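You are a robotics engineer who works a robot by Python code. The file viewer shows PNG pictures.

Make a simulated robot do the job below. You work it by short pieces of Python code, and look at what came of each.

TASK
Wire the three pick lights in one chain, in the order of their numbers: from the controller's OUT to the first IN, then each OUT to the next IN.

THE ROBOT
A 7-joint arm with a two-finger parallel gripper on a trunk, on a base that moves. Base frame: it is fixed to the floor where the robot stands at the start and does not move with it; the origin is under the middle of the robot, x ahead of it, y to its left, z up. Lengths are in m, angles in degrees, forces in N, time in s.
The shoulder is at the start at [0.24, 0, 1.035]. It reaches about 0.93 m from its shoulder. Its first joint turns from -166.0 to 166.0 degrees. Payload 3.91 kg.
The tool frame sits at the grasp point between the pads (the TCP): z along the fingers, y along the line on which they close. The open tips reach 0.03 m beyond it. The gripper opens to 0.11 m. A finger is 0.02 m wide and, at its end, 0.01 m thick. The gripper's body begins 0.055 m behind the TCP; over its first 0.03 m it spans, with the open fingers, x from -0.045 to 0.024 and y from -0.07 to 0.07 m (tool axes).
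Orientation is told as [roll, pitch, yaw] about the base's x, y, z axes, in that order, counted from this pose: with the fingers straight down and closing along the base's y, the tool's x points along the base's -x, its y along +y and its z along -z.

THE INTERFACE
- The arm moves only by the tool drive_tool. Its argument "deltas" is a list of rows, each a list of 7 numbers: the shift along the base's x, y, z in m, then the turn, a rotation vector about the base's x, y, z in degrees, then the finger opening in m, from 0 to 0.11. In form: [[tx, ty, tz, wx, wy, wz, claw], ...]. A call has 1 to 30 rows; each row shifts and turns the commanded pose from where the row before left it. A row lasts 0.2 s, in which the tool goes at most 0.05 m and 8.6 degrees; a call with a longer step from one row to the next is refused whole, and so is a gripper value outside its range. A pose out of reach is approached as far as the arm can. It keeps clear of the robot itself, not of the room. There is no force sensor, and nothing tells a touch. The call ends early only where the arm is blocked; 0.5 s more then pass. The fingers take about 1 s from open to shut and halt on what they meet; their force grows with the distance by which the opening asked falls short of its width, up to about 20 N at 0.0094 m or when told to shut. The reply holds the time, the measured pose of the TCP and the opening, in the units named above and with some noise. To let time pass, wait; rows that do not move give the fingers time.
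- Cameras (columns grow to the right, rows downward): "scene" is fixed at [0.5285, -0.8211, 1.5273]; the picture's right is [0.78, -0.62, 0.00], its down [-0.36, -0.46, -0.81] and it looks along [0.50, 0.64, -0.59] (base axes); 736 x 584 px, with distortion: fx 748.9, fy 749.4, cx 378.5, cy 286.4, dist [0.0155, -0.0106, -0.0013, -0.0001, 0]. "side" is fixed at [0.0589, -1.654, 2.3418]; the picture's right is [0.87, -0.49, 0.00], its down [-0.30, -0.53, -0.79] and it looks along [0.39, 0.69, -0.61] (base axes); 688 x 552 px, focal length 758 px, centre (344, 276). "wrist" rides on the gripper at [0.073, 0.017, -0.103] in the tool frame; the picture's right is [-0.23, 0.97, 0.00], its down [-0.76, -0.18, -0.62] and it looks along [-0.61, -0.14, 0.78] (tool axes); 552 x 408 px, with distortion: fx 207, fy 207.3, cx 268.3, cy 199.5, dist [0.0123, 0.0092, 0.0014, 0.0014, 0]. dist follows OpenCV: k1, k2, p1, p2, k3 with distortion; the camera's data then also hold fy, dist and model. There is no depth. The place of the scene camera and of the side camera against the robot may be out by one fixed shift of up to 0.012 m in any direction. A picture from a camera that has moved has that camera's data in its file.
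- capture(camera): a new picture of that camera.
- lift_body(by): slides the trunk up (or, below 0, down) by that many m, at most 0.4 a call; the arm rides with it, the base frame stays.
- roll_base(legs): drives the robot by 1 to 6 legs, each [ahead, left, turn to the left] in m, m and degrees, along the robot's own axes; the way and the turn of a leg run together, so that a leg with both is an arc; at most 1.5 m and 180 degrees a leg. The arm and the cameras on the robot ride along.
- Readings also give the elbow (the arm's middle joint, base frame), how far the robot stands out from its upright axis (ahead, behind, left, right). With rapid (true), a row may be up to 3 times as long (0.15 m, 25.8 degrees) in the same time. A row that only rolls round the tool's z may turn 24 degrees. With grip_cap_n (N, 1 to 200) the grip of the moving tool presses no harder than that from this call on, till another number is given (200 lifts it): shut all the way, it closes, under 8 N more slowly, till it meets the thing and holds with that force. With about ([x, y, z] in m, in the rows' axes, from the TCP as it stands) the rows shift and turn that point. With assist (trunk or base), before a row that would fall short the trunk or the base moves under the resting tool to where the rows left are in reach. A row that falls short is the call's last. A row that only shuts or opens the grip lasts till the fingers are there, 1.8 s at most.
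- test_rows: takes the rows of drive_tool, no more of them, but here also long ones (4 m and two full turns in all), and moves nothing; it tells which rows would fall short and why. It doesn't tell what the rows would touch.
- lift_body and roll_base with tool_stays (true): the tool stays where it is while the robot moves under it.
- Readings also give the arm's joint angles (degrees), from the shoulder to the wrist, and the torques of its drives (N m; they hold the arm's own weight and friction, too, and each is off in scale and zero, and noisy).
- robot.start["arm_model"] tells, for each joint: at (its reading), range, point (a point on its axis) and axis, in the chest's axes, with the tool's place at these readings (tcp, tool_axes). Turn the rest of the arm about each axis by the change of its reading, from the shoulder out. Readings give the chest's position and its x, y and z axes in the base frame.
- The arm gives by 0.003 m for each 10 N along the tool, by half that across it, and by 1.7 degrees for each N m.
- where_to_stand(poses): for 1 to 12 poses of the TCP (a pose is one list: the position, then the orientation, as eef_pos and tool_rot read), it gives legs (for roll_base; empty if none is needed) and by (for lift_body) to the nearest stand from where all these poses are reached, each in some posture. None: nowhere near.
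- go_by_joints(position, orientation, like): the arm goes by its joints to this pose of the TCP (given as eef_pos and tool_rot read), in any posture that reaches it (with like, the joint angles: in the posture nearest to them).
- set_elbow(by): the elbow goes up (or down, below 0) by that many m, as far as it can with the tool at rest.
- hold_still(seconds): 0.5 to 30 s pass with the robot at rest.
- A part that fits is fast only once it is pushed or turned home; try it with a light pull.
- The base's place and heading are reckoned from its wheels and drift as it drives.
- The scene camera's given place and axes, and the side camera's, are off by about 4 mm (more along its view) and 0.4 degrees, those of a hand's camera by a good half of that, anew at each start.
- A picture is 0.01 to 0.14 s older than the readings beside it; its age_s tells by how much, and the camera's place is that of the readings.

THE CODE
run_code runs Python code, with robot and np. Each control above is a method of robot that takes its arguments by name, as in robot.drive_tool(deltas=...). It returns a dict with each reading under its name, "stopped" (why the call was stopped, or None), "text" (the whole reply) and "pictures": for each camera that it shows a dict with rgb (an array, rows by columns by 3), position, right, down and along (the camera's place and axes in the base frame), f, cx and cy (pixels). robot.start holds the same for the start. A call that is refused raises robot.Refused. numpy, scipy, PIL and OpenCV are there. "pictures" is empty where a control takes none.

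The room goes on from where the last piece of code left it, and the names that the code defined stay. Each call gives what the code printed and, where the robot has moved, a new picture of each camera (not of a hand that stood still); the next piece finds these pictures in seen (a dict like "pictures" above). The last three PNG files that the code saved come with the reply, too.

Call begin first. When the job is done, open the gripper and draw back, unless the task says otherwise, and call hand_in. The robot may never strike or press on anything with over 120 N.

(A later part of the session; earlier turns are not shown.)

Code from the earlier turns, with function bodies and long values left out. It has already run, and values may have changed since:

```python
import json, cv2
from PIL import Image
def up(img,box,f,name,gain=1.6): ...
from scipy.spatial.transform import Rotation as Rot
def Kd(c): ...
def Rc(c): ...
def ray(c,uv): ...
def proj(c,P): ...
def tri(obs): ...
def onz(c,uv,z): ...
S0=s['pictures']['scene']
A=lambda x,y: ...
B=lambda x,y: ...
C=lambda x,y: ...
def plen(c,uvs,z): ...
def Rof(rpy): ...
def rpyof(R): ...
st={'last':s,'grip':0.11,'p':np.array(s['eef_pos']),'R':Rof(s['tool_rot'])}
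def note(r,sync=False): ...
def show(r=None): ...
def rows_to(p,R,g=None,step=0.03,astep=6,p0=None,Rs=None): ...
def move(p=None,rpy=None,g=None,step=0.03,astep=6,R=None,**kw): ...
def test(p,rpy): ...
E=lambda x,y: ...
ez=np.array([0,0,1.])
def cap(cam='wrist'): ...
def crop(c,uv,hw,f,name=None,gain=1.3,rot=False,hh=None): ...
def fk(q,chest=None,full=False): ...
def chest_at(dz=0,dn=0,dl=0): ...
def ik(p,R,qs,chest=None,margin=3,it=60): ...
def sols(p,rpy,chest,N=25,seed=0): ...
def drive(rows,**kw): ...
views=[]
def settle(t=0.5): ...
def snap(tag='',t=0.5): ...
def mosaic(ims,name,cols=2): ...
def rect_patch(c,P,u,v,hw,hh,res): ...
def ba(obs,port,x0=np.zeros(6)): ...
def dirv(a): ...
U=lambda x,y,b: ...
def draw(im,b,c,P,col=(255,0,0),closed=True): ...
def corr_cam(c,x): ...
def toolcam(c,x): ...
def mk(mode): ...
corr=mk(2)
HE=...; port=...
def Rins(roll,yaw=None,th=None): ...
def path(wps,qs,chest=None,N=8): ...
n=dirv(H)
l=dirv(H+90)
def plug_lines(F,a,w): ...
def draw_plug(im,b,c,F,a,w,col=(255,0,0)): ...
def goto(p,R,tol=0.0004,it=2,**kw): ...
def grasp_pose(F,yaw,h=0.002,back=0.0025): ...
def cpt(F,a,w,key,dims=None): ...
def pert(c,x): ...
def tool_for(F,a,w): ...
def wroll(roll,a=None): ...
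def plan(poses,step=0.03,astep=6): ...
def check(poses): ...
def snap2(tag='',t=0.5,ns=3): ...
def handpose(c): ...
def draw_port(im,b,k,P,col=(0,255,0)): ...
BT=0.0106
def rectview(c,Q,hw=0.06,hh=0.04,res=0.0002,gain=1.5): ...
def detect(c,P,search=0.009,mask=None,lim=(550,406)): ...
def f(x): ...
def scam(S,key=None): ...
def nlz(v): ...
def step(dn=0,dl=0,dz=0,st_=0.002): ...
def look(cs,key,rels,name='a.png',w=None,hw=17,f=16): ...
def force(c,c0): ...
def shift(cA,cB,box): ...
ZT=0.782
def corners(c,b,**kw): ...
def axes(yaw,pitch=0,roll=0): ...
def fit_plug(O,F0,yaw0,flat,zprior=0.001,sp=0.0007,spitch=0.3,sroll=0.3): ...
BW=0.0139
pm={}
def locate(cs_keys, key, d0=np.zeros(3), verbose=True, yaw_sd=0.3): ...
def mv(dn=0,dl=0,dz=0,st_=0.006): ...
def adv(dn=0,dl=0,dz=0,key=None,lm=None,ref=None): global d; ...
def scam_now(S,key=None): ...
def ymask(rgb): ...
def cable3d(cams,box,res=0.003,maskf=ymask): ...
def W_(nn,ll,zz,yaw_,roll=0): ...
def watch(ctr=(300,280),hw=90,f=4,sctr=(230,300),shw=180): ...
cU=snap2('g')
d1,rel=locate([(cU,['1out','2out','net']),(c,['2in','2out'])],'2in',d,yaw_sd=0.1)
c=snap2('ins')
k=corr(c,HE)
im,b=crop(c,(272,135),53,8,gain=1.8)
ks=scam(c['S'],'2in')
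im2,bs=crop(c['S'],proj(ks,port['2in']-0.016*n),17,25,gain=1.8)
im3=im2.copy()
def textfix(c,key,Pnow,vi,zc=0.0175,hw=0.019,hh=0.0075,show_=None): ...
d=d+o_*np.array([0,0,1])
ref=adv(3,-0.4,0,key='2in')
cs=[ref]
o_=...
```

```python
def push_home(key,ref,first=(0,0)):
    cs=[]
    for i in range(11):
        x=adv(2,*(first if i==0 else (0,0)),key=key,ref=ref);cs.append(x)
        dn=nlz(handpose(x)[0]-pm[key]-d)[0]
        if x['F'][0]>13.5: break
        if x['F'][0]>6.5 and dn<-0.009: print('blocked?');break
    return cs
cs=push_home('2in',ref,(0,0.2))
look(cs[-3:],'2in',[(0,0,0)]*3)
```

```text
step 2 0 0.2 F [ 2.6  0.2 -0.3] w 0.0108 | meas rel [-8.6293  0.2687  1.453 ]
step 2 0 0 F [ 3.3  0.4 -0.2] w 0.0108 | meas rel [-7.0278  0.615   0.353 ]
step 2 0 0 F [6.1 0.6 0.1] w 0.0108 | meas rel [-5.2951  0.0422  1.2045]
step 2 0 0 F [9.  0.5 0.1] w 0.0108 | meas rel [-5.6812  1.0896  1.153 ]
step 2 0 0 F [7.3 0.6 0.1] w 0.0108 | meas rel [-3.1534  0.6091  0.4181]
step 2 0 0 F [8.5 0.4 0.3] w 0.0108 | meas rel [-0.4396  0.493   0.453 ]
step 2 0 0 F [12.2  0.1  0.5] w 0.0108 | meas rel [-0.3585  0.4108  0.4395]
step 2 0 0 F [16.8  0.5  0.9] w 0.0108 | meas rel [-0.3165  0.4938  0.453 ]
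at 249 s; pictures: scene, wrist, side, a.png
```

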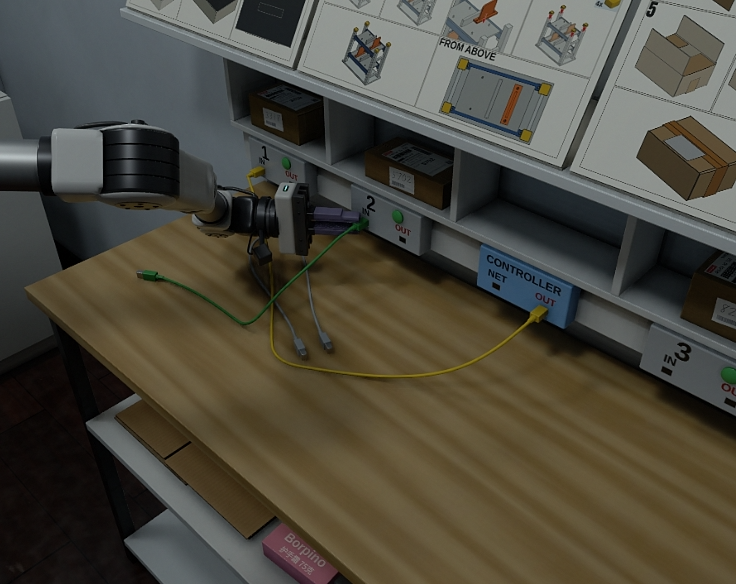

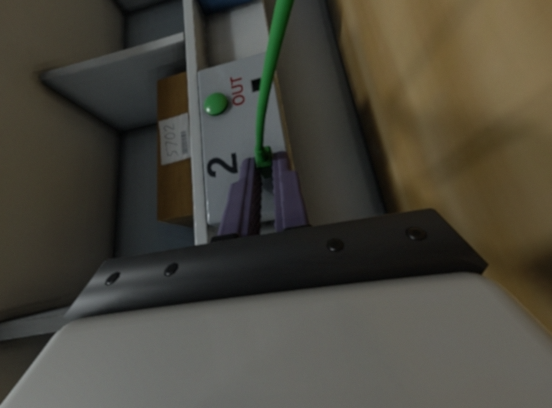

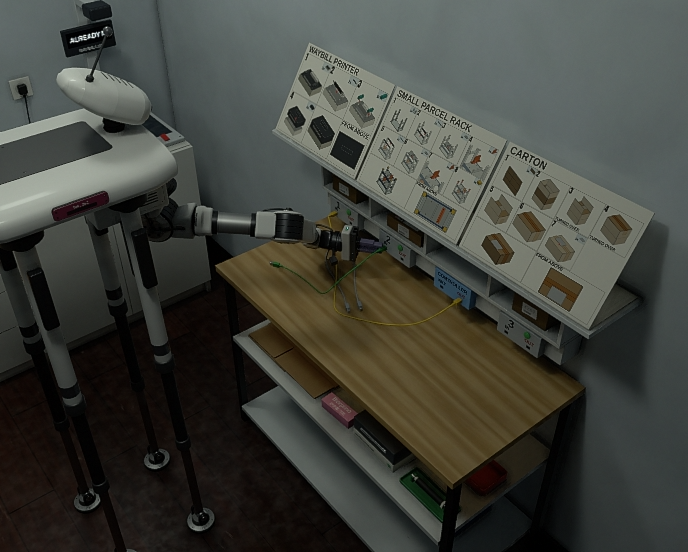

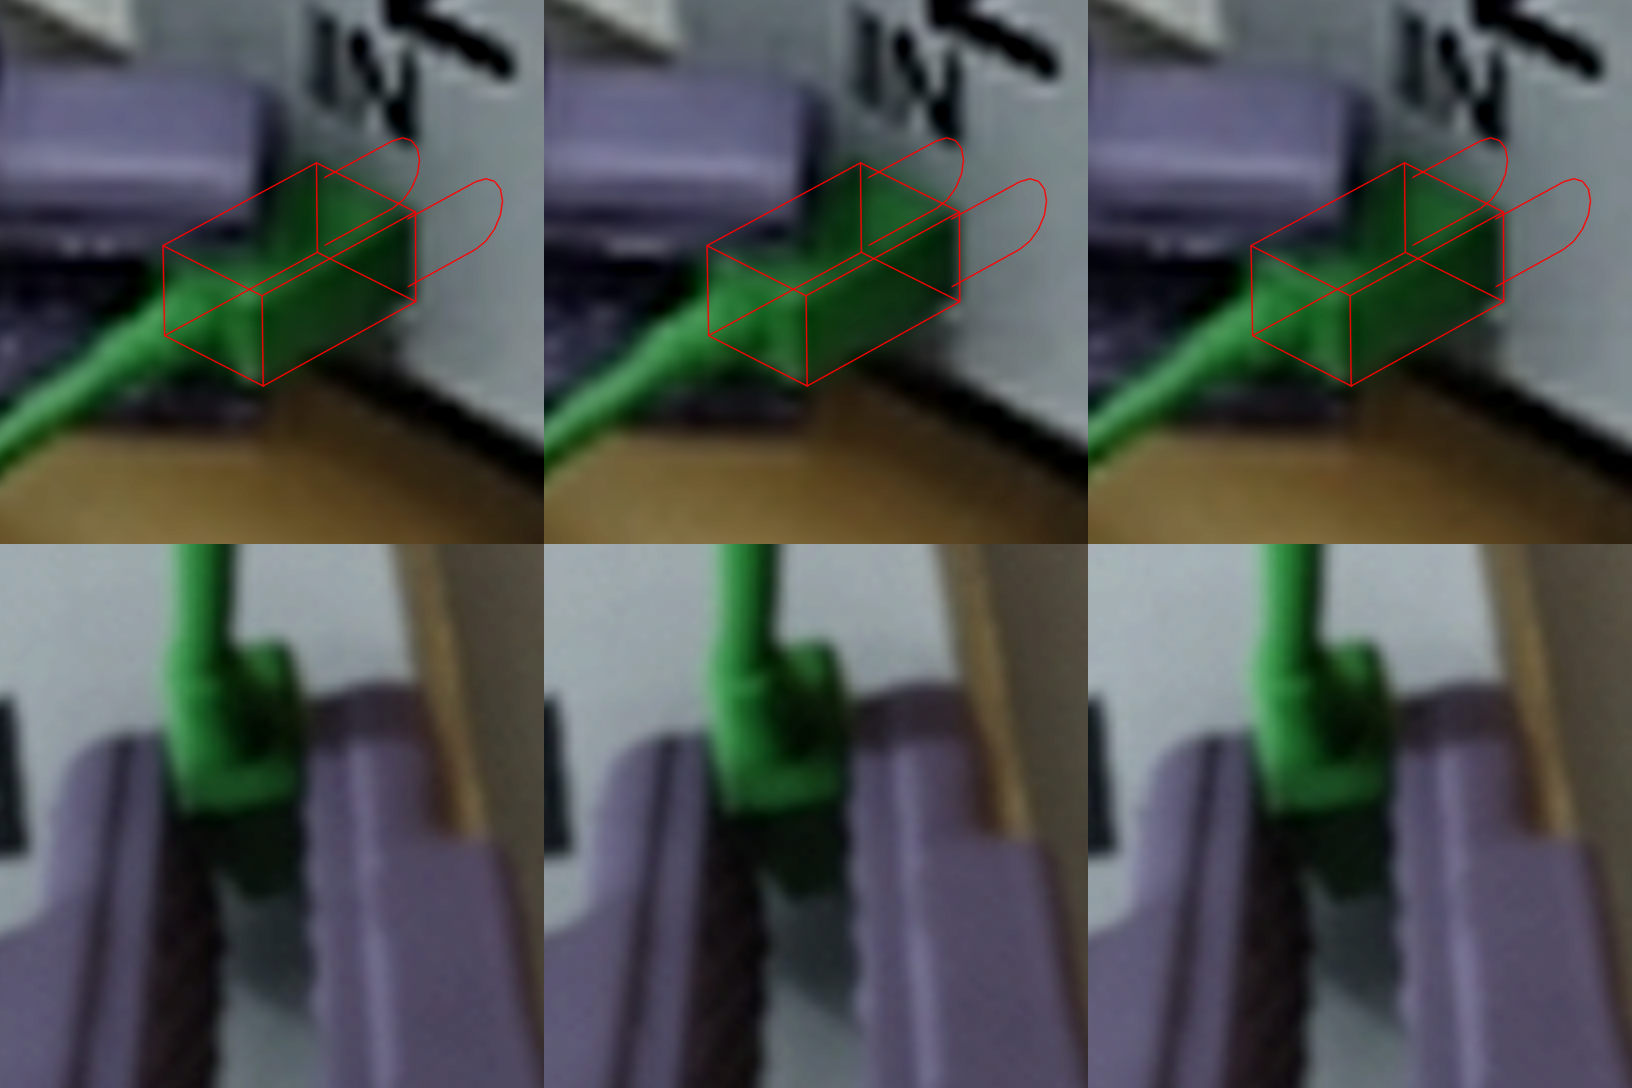

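```python
x=adv(-7,key='2in',ref=ref);x=adv(-2.2,key='2in',ref=ref)
print('wrist shift',shift(cs[-1]['rgb'],x['rgb'],(200,70,250,150)))
x=adv(1.8,key='2in',ref=ref)
drive([[0,0,0,0,0,0,0.028]]);settle(0.5)
zt=st['R'][:,2].copy()
move(st['p']-0.035*zt,step=0.01);c=snap2('rel');show()
move(st['p']-0.03*n+0.08*ez,step=0.02);move(st['p']-0.04*n,step=0.02)
p=st['p'].copy()
ps=[(p+0.01*ez,Rins(-60)),(p+0.01*ez,Rins(-30)),(p+0.01*ez-0.02*n,Rins(0))]
print(check(ps));drive(plan(ps));c2_=snap2('rel');show()
ks=scam_now(S0);G=onz(ks,(146,274),0.788);print(G,onz(ks,(139,273),0.788),onz(ks,(163,278),0.788))
ps=[(np.r_[G[:2]+[0.05,-0.02],0.96],Rof([0,-15,70])),(np.r_[G[:2],0.885],Rof([0,-5,140]))]
print(check(ps));drive(plan(ps));cA=snap2('g');show()
k=corr(cA,HE);im,bA=crop(cA,proj(k,G),30,14,gain=1.4);print(bA)
ks=scam(cA['S'],'2in');im2,bs=crop(cA['S'],proj(ks,port['2in']-0.012*n),21,20,gain=1.8);draw_plug(im2,bs,ks,port['2in'],n,l)
mosaic([im,im2],'a.png')
```

```text
step -7 0 0 F [3.1 0.7 0. ] w 0.0108 | meas rel [-0.3554  0.348   0.3879]
step -2.2 0 0 F [-2.6  0.6 -0.4] w 0.0108 | meas rel [-0.0901  1.1418  0.2181]
wrist shift [-0.7076 -1.0873]
step 1.8 0 0 F [-0.2  0.1 -0.2] w 0.0108 | meas rel [-0.1182  1.1906  0.153 ]
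t 255.8 pos [1.0928, 0.0539, 0.8949] rot [-90.0, -0.1, 46.6] w 0.0273 q [42.6, 88.4, -129.0, 94.6, 4.5, -102.6, 39.9] stop None
every row is in reach
t 262.8 pos [1.0042, 0.0414, 0.9852] rot [-0.2, -38.1, 8.8] w 0.0273 q [84.4, 80.7, -84.9, 119.5, 62.5, -67.4, 36.4] stop None
[0.8551 0.2366 0.788 ] [0.847  0.2466 0.788 ] [0.8729 0.2081 0.788 ]
every row is in reach
t 268.3 pos [0.8554, 0.2394, 0.8847] rot [0.2, -5.0, 139.9] w 0.0273 q [57.6, 87.4, -97.5, 122.4, 88.5, -83.2, -67.0] stop None
(235, 90, 14)
at 268 s; pictures: scene, wrist, side, a.png
```

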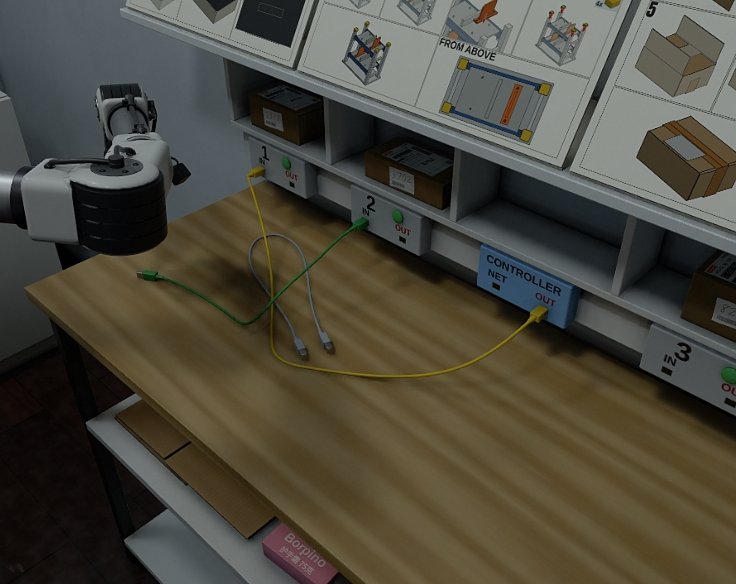

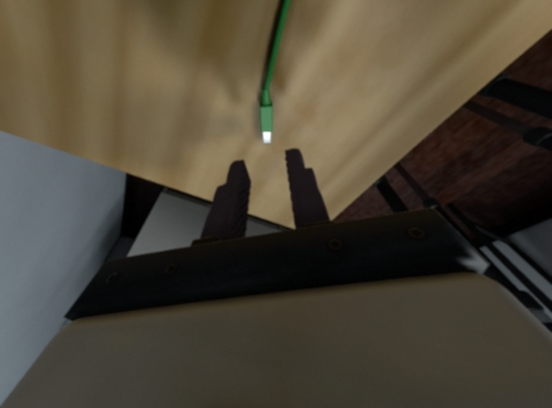

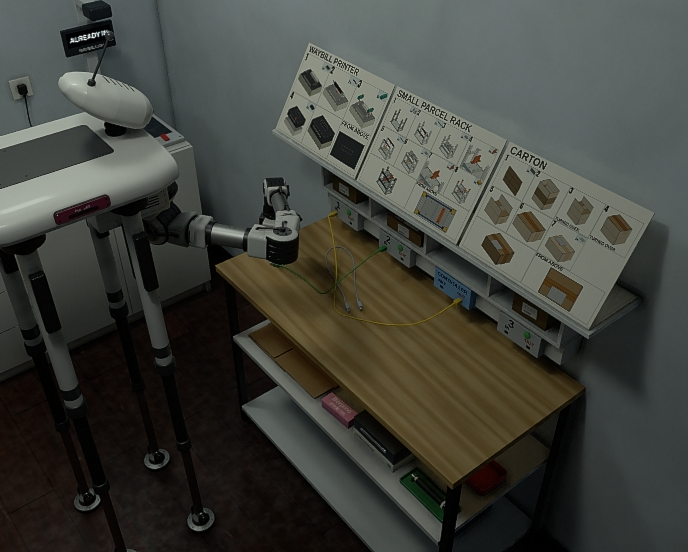

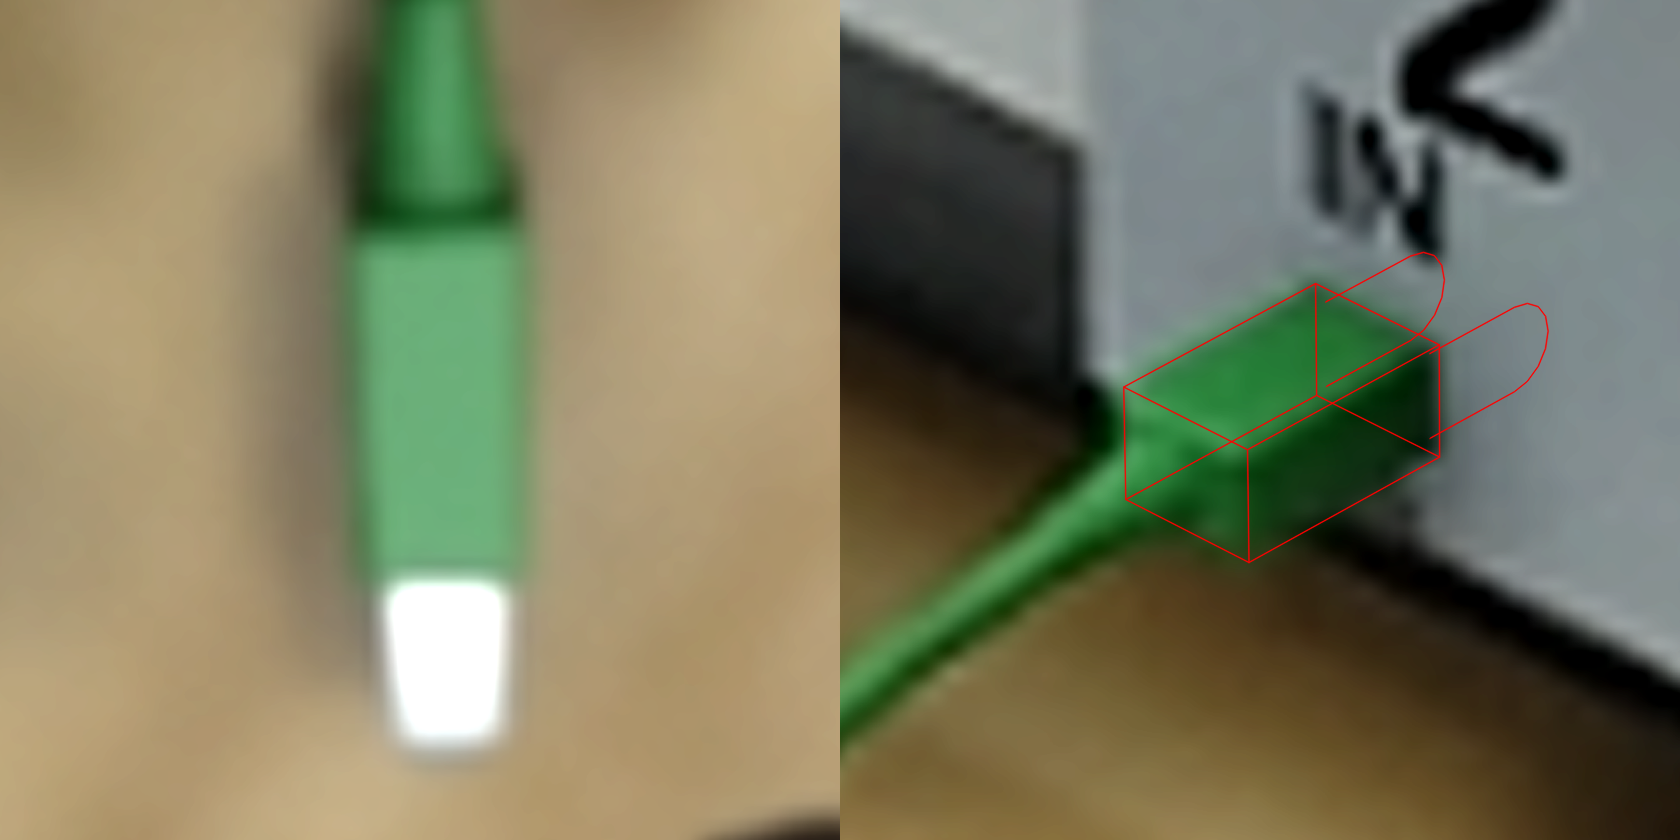

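```python
O=corners(cA,bA,rR=(350,235),rL=(526,232),fR=(367,592),fL=(526,588))
F,yaw,_=fit_plug(O,G,125,False)
def tip_start(F,yaw,side=1,h=0.0085,gap=0.002,op=0.05):
    a=dirv(yaw);t=dirv(yaw+90)*side
    pc=F-a*0.011+t*(BT/2+gap-op/2);pc[2]=ZT+h+0.03
    return pc,Rof([0,0,yaw]),-t
pc,Rv,u=tip_start(F,yaw,gap=0.005)
st['grip']=0.05
print(check([(pc+0.03*ez,Rv),(pc,Rv)]))
move(pc+0.03*ez,R=Rv);move(pc+0.003*ez,R=Rv,step=0.008);c=snap2('g');show();print(pc)
k=corr(c,HE);im,b=crop(c,proj(k,F-0.011*dirv(yaw)),36,12,gain=1.4);im0=im.copy();draw_plug(im,b,k,F,dirv(yaw),ez);mosaic([im0,im],'a.png');print(b)
```

```text
F [0.8504 0.2416 0.7896] ypr [127.7937   0.0781   0.0037] rms 0.473953926521606 last view shift [ 0.      0.     -0.3029]
every row is in reach
t 271.2 pos [0.8711, 0.2442, 0.8224] rot [0.0, 0.1, 127.9] w 0.0498 q [54.2, 82.8, -105.5, 118.9, 76.0, -80.1, -52.9] stop None
[0.8688 0.242  0.8205]
(253, 121, 12)
at 271 s; pictures: scene, wrist, side, a.png
```

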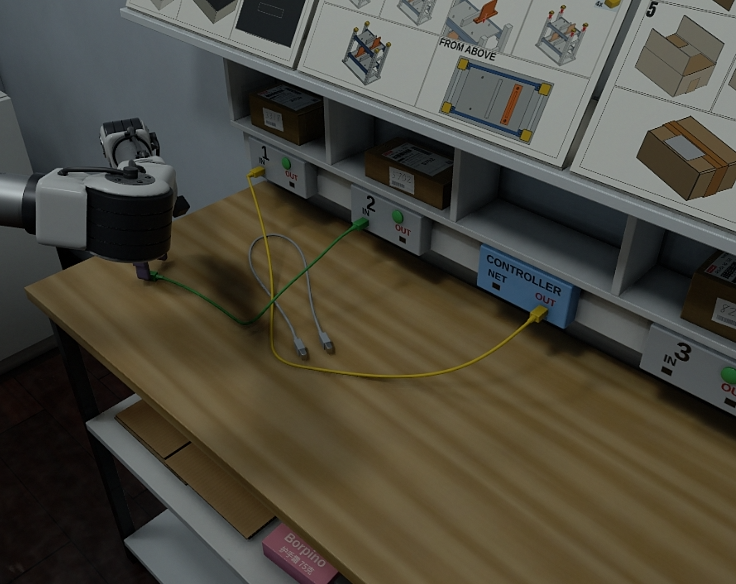

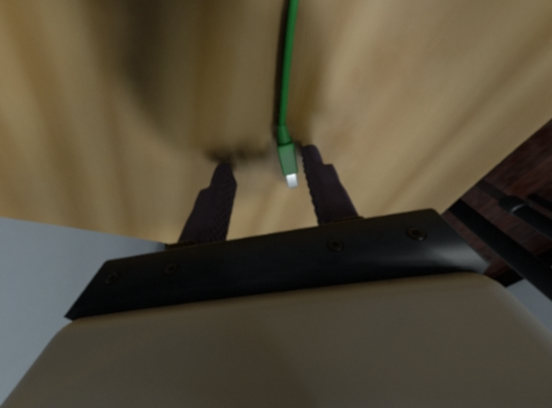

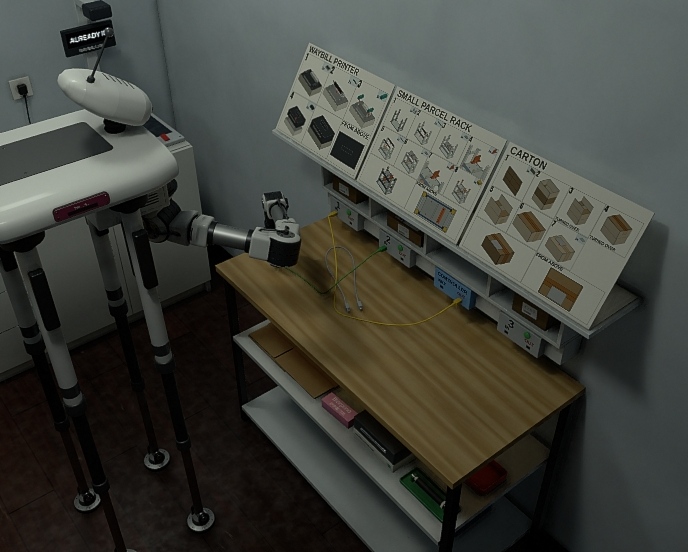

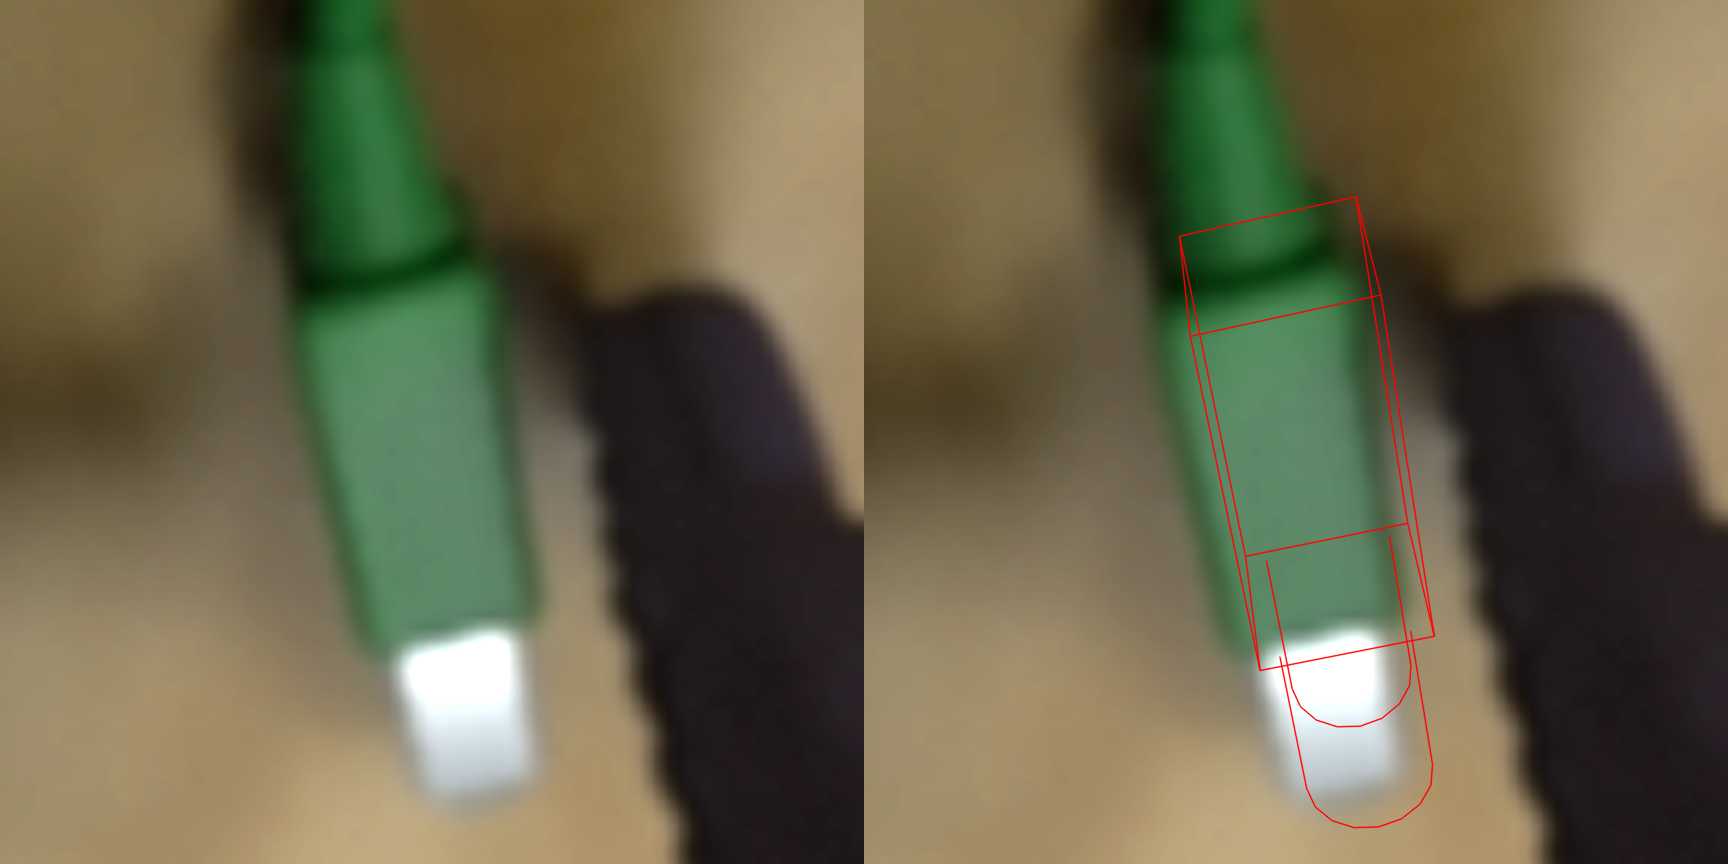

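```python
O+=corners(c,b,rR=(298,315),rL=(490,270),fR=(367,657),fL=(543,620))
F,yaw,ht=fit_plug(O,F,yaw,False);print(ht)
def do_tip(ht,u,side=1,op=0.05):
    ctr=ht[0]-ht[1]*0.011
    gap=op/2+0.0004*side-(side*ctr[1]+BT/2);hgt=(ctr[2]+BW/2)-0.03
    print('gap',gap,'finger end above table',hgt)
    move(st['p']+u*(gap-0.001)+ez*(0.008-hgt),step=0.003);settle(0.5)
    p0=st['p'].copy();R=st['R']
    drive(plan([(p0+u*a*1e-3+ez*b_*1e-3,R) for a,b_ in [(1,1),(3.5,3.6),(6.2,5.3),(9.2,6.3),(12.5,6.5),(16,6.0)]],step=0.002))
    settle(0.5)
do_tip(ht,u)
c=snap2('g');im,b=crop(c,(270,160),36,12,gain=1.4)
move(st['p']+0.04*ez,step=0.015);cA=snap2('g');show()
im2,bA=crop(cA,(255,125),36,12,gain=1.4);mosaic([im,im2],'a.png');print(b,bA)
```

```text
F [0.8516 0.2414 0.7899] ypr [127.5437   0.1159  -0.0183] rms 0.5345771152439038 last view shift [-0.8601  0.1355  0.1006]
(array([-0.0092,  0.0165,  0.0326]), array([-1.    , -0.0062, -0.0037]), array([ 0.0037,  0.0007, -1.    ]))
gap 0.0034855690598896948 finger end above table 0.009623171297764715
t 277.2 pos [0.8852, 0.2551, 0.8659] rot [-0.1, 0.2, 128.0] w 0.0498 q [52.1, 85.9, -99.8, 117.7, 81.7, -83.3, -53.3] stop None
(234, 124, 12) (219, 89, 12)
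at 277 s; pictures: scene, wrist, side, a.png
```

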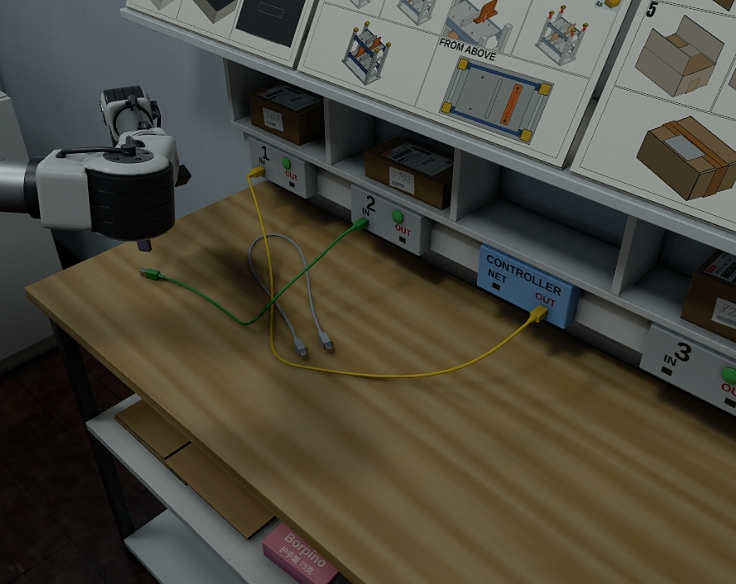

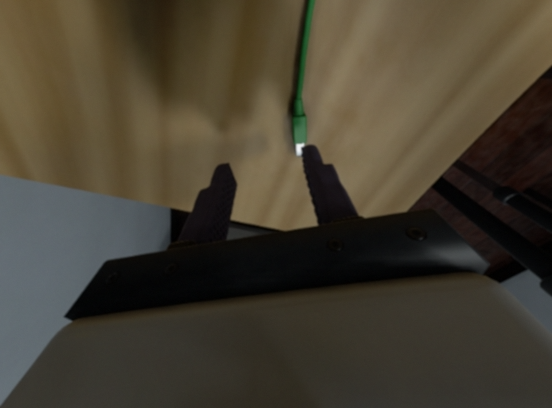

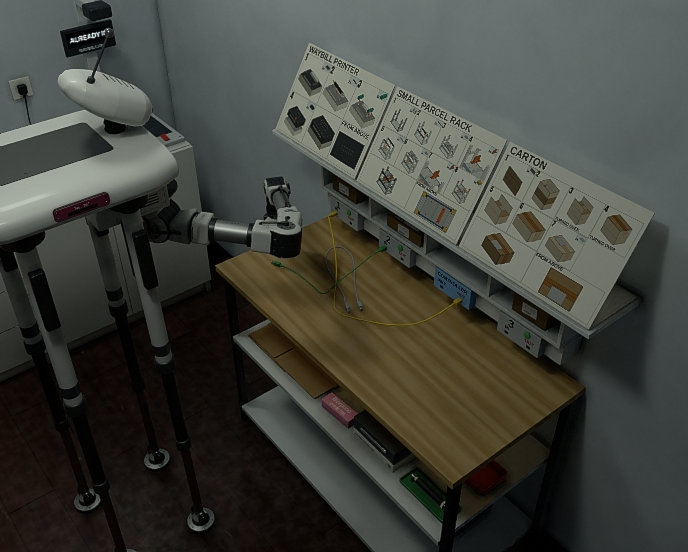

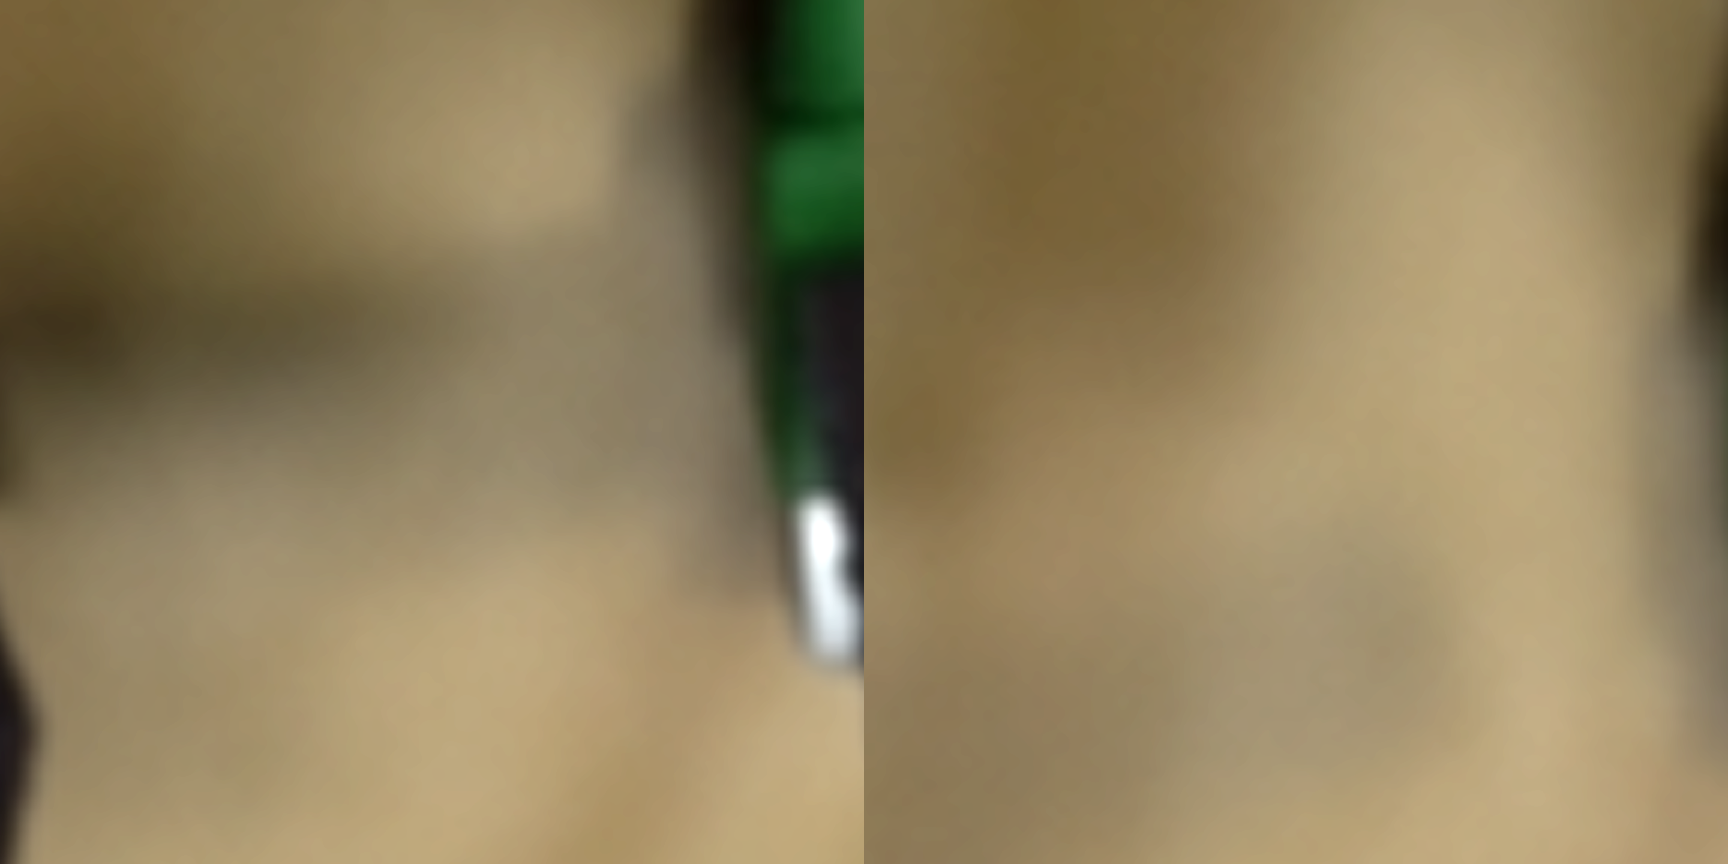

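```python
move(np.r_[(F-0.011*dirv(yaw)-0.004*dirv(yaw+90))[:2],0.85],g=0.028);cA=snap2('g');show()
k=corr(cA,HE);im,bA=crop(cA,proj(k,F-0.011*dirv(yaw)),36,12,gain=1.4);im0=im.copy();draw_plug(im,bA,k,F,dirv(yaw),ez);mosaic([im0,im],'a.png');print(bA)
```

```text
t 278.6 pos [0.8635, 0.2363, 0.8484] rot [-0.1, 0.2, 128.0] w 0.0275 q [55.9, 85.5, -103.1, 121.8, 79.1, -81.5, -52.5] stop None
(237, 110, 12)
at 279 s; pictures: scene, wrist, side, a.png
```

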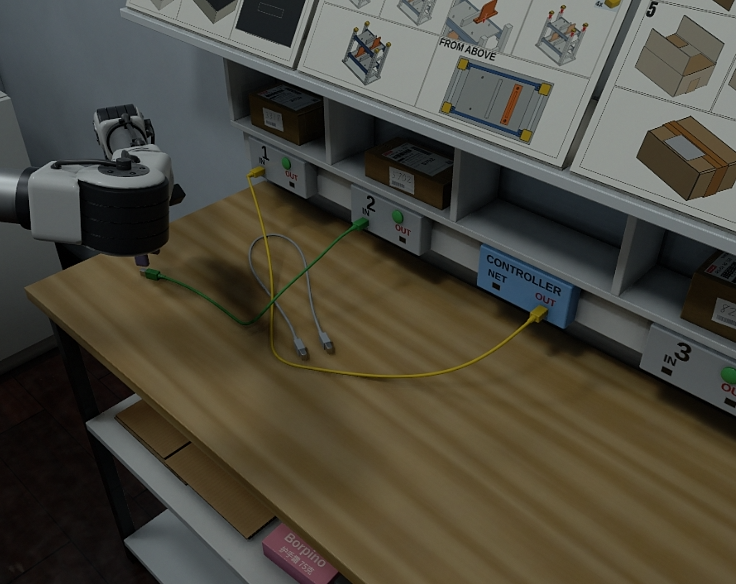

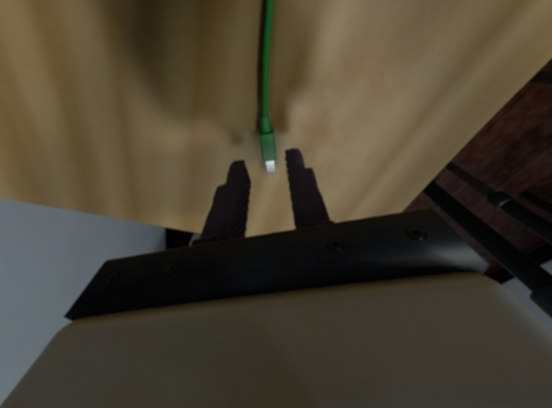

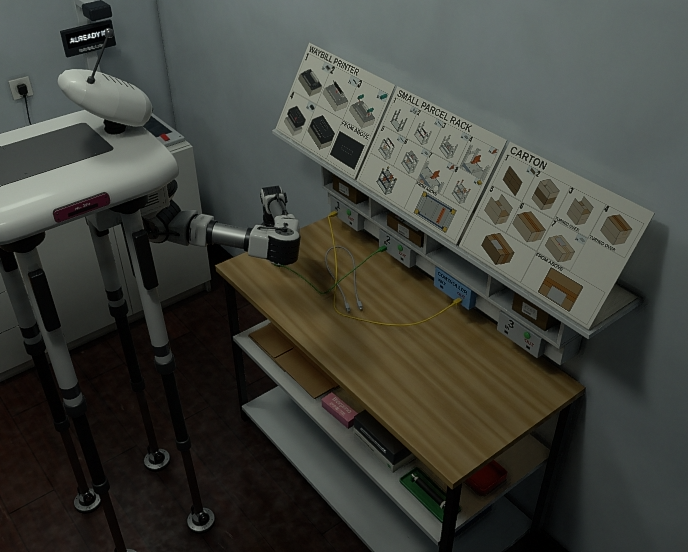

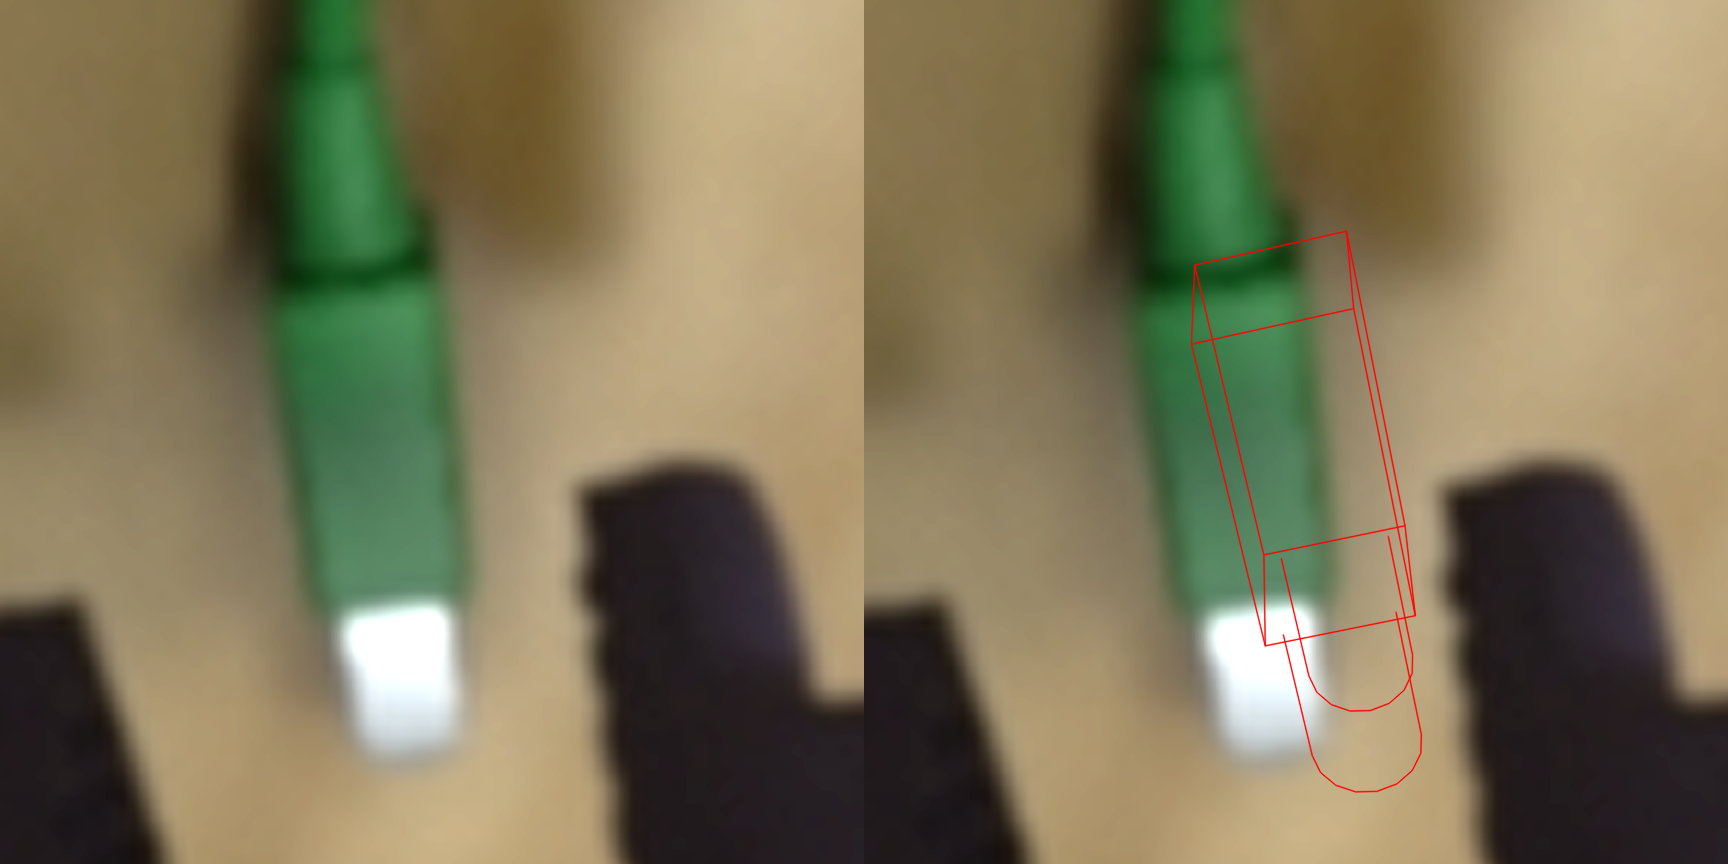

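```python
O=corners(cA,bA,rR=(272,300),rL=(440,277),fR=(320,617),fL=(468,598))
F,yaw,ht=fit_plug(O,F,yaw,False);print(ht)
def scene_in_tool(p,rpy):
    k=scam(S0);R=Rof(rpy);k=dict(k);k['position']=R.T@(k['position']-np.array(p))
    for a in ('right','down','along'): k[a]=R.T@k[a]
    return k
print(tri([(scene_in_tool([0.8414,-0.1438,0.8162],[-0.2,-38.2,126]),(263,346)),(scene_in_tool([0.9894,-0.0842,0.84],[0.2,-35.8,-10]),(309,272)),(scene_in_tool([0.7635,-0.1752,0.8143],[0.1,-37.7,30.8]),(200,397))]))
def lean_pose(C,yaw,roll,tyaw):
    # C: plug centre; hand grips top, finger end 2.5 mm above the centre
    R=Rot.from_rotvec(dirv(yaw)*np.radians(roll)).as_matrix()@Rof([0,0,tyaw])
    return C-R[:,2]*0.0325,R
C0=F-0.011*dirv(yaw)
print(check([lean_pose(C0+0.03*ez,yaw,0,yaw),lean_pose(C0,yaw,-25,yaw),lean_pose(C0,yaw,-50,yaw)]))
for o in path([(st['p'],st['R']),lean_pose(C0,yaw,0,yaw),lean_pose(C0,yaw,-50,yaw)],st['last']['joint angles']): print(*o)
print(lean_pose(C0,yaw,-50,yaw)[1])
```

```text
F [0.8574 0.2421 0.7893] ypr [121.5441   0.0489  -0.015 ] rms 0.3651560499699995 last view shift [-0.      0.     -0.1789]
(array([-0.0086,  0.0013,  0.0589]), array([-0.9936, -0.1124, -0.0043]), array([ 0.0045, -0.0013, -1.    ]))
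(array([-0.0383, -0.0034, -0.0784]), [0.4, 0.2, 0.7])
every row is in reach
[  56.   83. -106.  121.   76.  -80.  -47.] 0.0 [ 0.7357 -0.0981  1.098 ]
[  92.   69. -128.  140.   11.  -46.  -39.] 0.0 [ 0.5385 -0.1767  0.9992]
[[ 0.5232 -0.5478  0.6529]
 [-0.8522 -0.3363  0.4008]
 [ 0.     -0.766  -0.6428]]
at 279 s; pictures: scene, wrist, side
```

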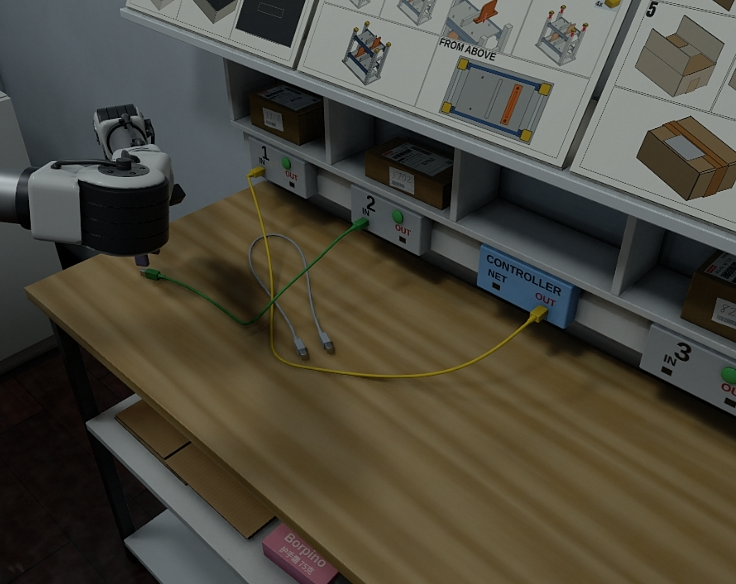

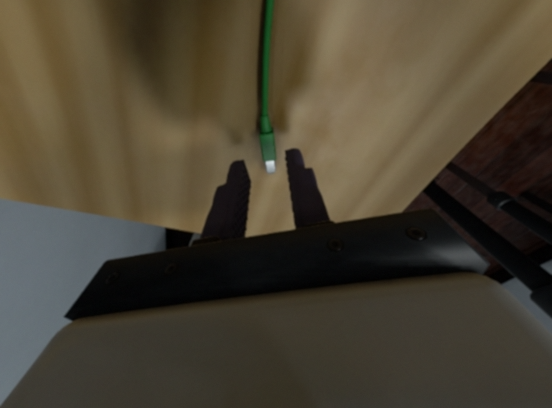

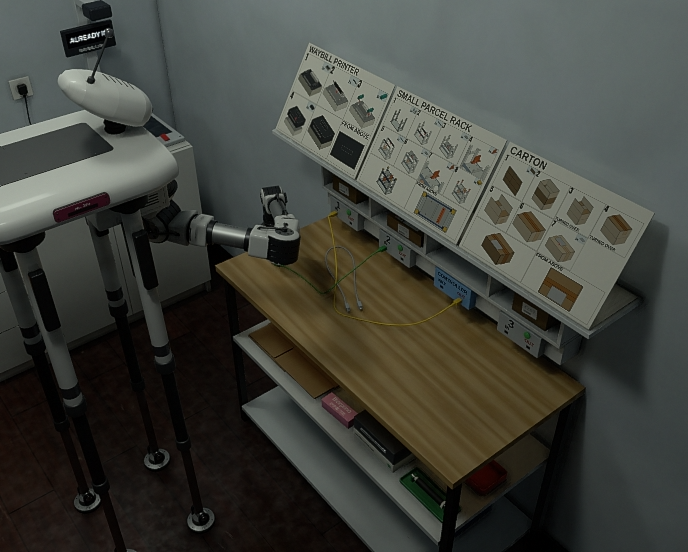

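```python
off=st['p']-cA['eef'];print(off)
p,R=lean_pose(C0,yaw,0,yaw)
move(p+off*0.8,R=R,step=0.008);c=snap2('g');show()
k=corr(c,HE);im,b=crop(c,(266,165),30,14,gain=1.4);im0=im.copy();draw_plug(im,b,k,F,dirv(yaw),ez);mosaic([im0,im],'a.png');print(b,st['p']-c['eef'])
```

```text
[-0.0021 -0.0012  0.0016]
t 280.4 pos [0.863, 0.2344, 0.8221] rot [0.0, 0.0, 121.8] w 0.0275 q [56.2, 82.9, -105.8, 120.7, 75.7, -80.4, -47.0] stop None
(236, 135, 14) [-0.0015 -0.0026  0.001 ]
at 280 s; pictures: scene, wrist, side, a.png
```

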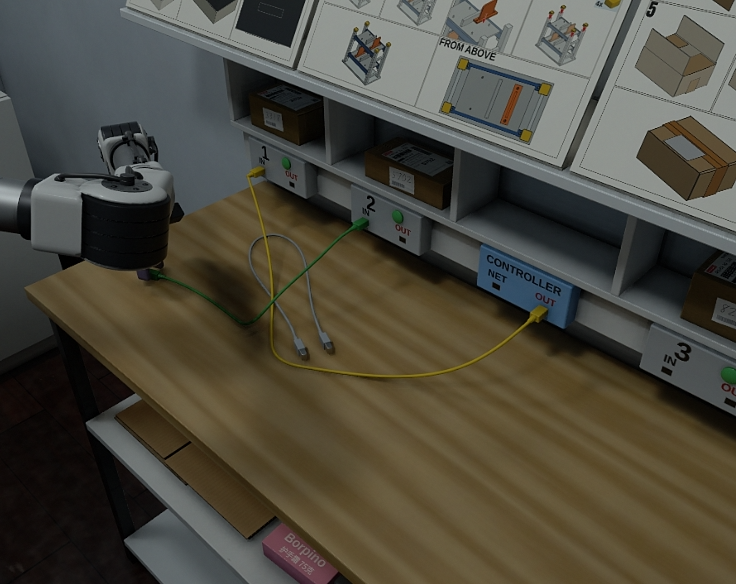

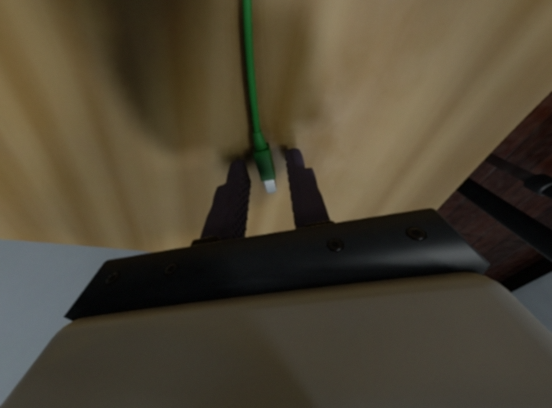

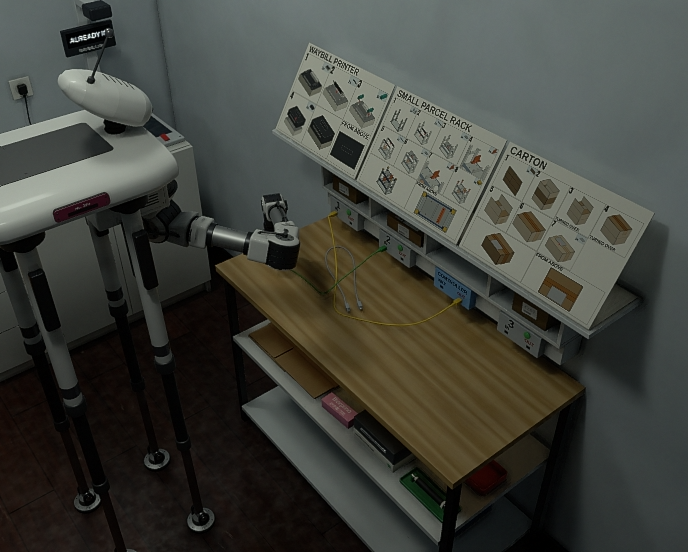

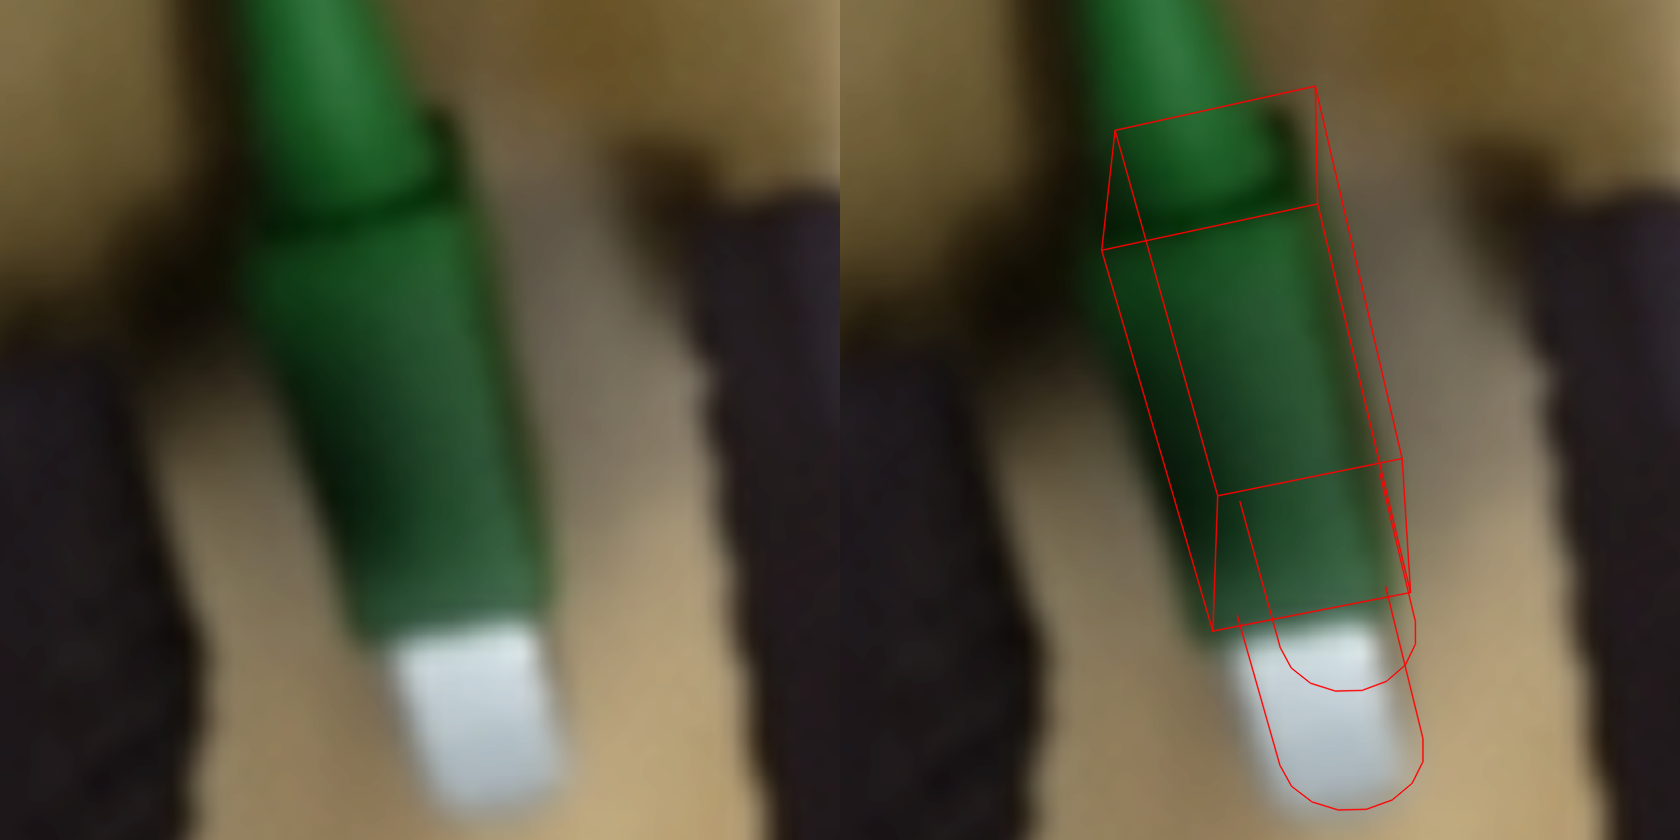

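```python
off=np.array([-0.0018,-0.0018,0.0012])
move(g=0.015);r=drive([[0,0,0,0,0,0,0.0]],grip_cap_n=12);settle();show()
def lp(z,roll):
    p,R=lean_pose(np.r_[C0[:2],ZT+z],yaw,roll,yaw);return p+off,R
drive(plan([lp(0.02,0)],step=0.005));drive(plan([lp(0.02,r_) for r_ in (-10,-20,-30,-40,-50)],step=0.01,astep=3.5));c1_=snap2('lean');show();print(st['last']['elbow'])
drive(plan([lp(0.012,-50)],step=0.003));c2_=snap2('lean');print(c1_['tau'],c2_['tau'])
drive(plan([lp(0.0095,-50)],step=0.003));c3_=snap2('lean');print(c3_['tau'],force(c3_,c2_));show()
mosaic([crop(x,(268,160),40,8,gain=1.5)[0] for x in (c1_,c2_,c3_)],'a.png',3)
```

```text
t 282.3 pos [0.863, 0.2344, 0.8222] rot [0.0, 0.0, 121.8] w 0.0112 q [56.2, 82.9, -105.8, 120.7, 75.7, -80.4, -47.0] stop None
t 287.3 pos [0.8407, 0.2207, 0.8231] rot [-49.9, -0.1, 121.7] w 0.0111 q [91.5, 69.5, -126.0, 141.6, 13.4, -47.8, -39.9] stop None
[0.5393, -0.1792, 1.0019]
[0.54, 10.65, 6.03, 5.41, -0.29, 0.29, -0.13] [0.77, 10.21, 5.84, 5.51, -0.33, 0.38, -0.15]
[0.79, 10.04, 5.91, 5.53, -0.35, 0.39, -0.13] [0.138  0.018  0.0553]
t 289.9 pos [0.8416, 0.2195, 0.8129] rot [-49.9, 0.0, 121.7] w 0.0111 q [91.8, 68.8, -127.4, 140.4, 12.0, -46.8, -40.0] stop None
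at 290 s; pictures: scene, wrist, side, a.png
```

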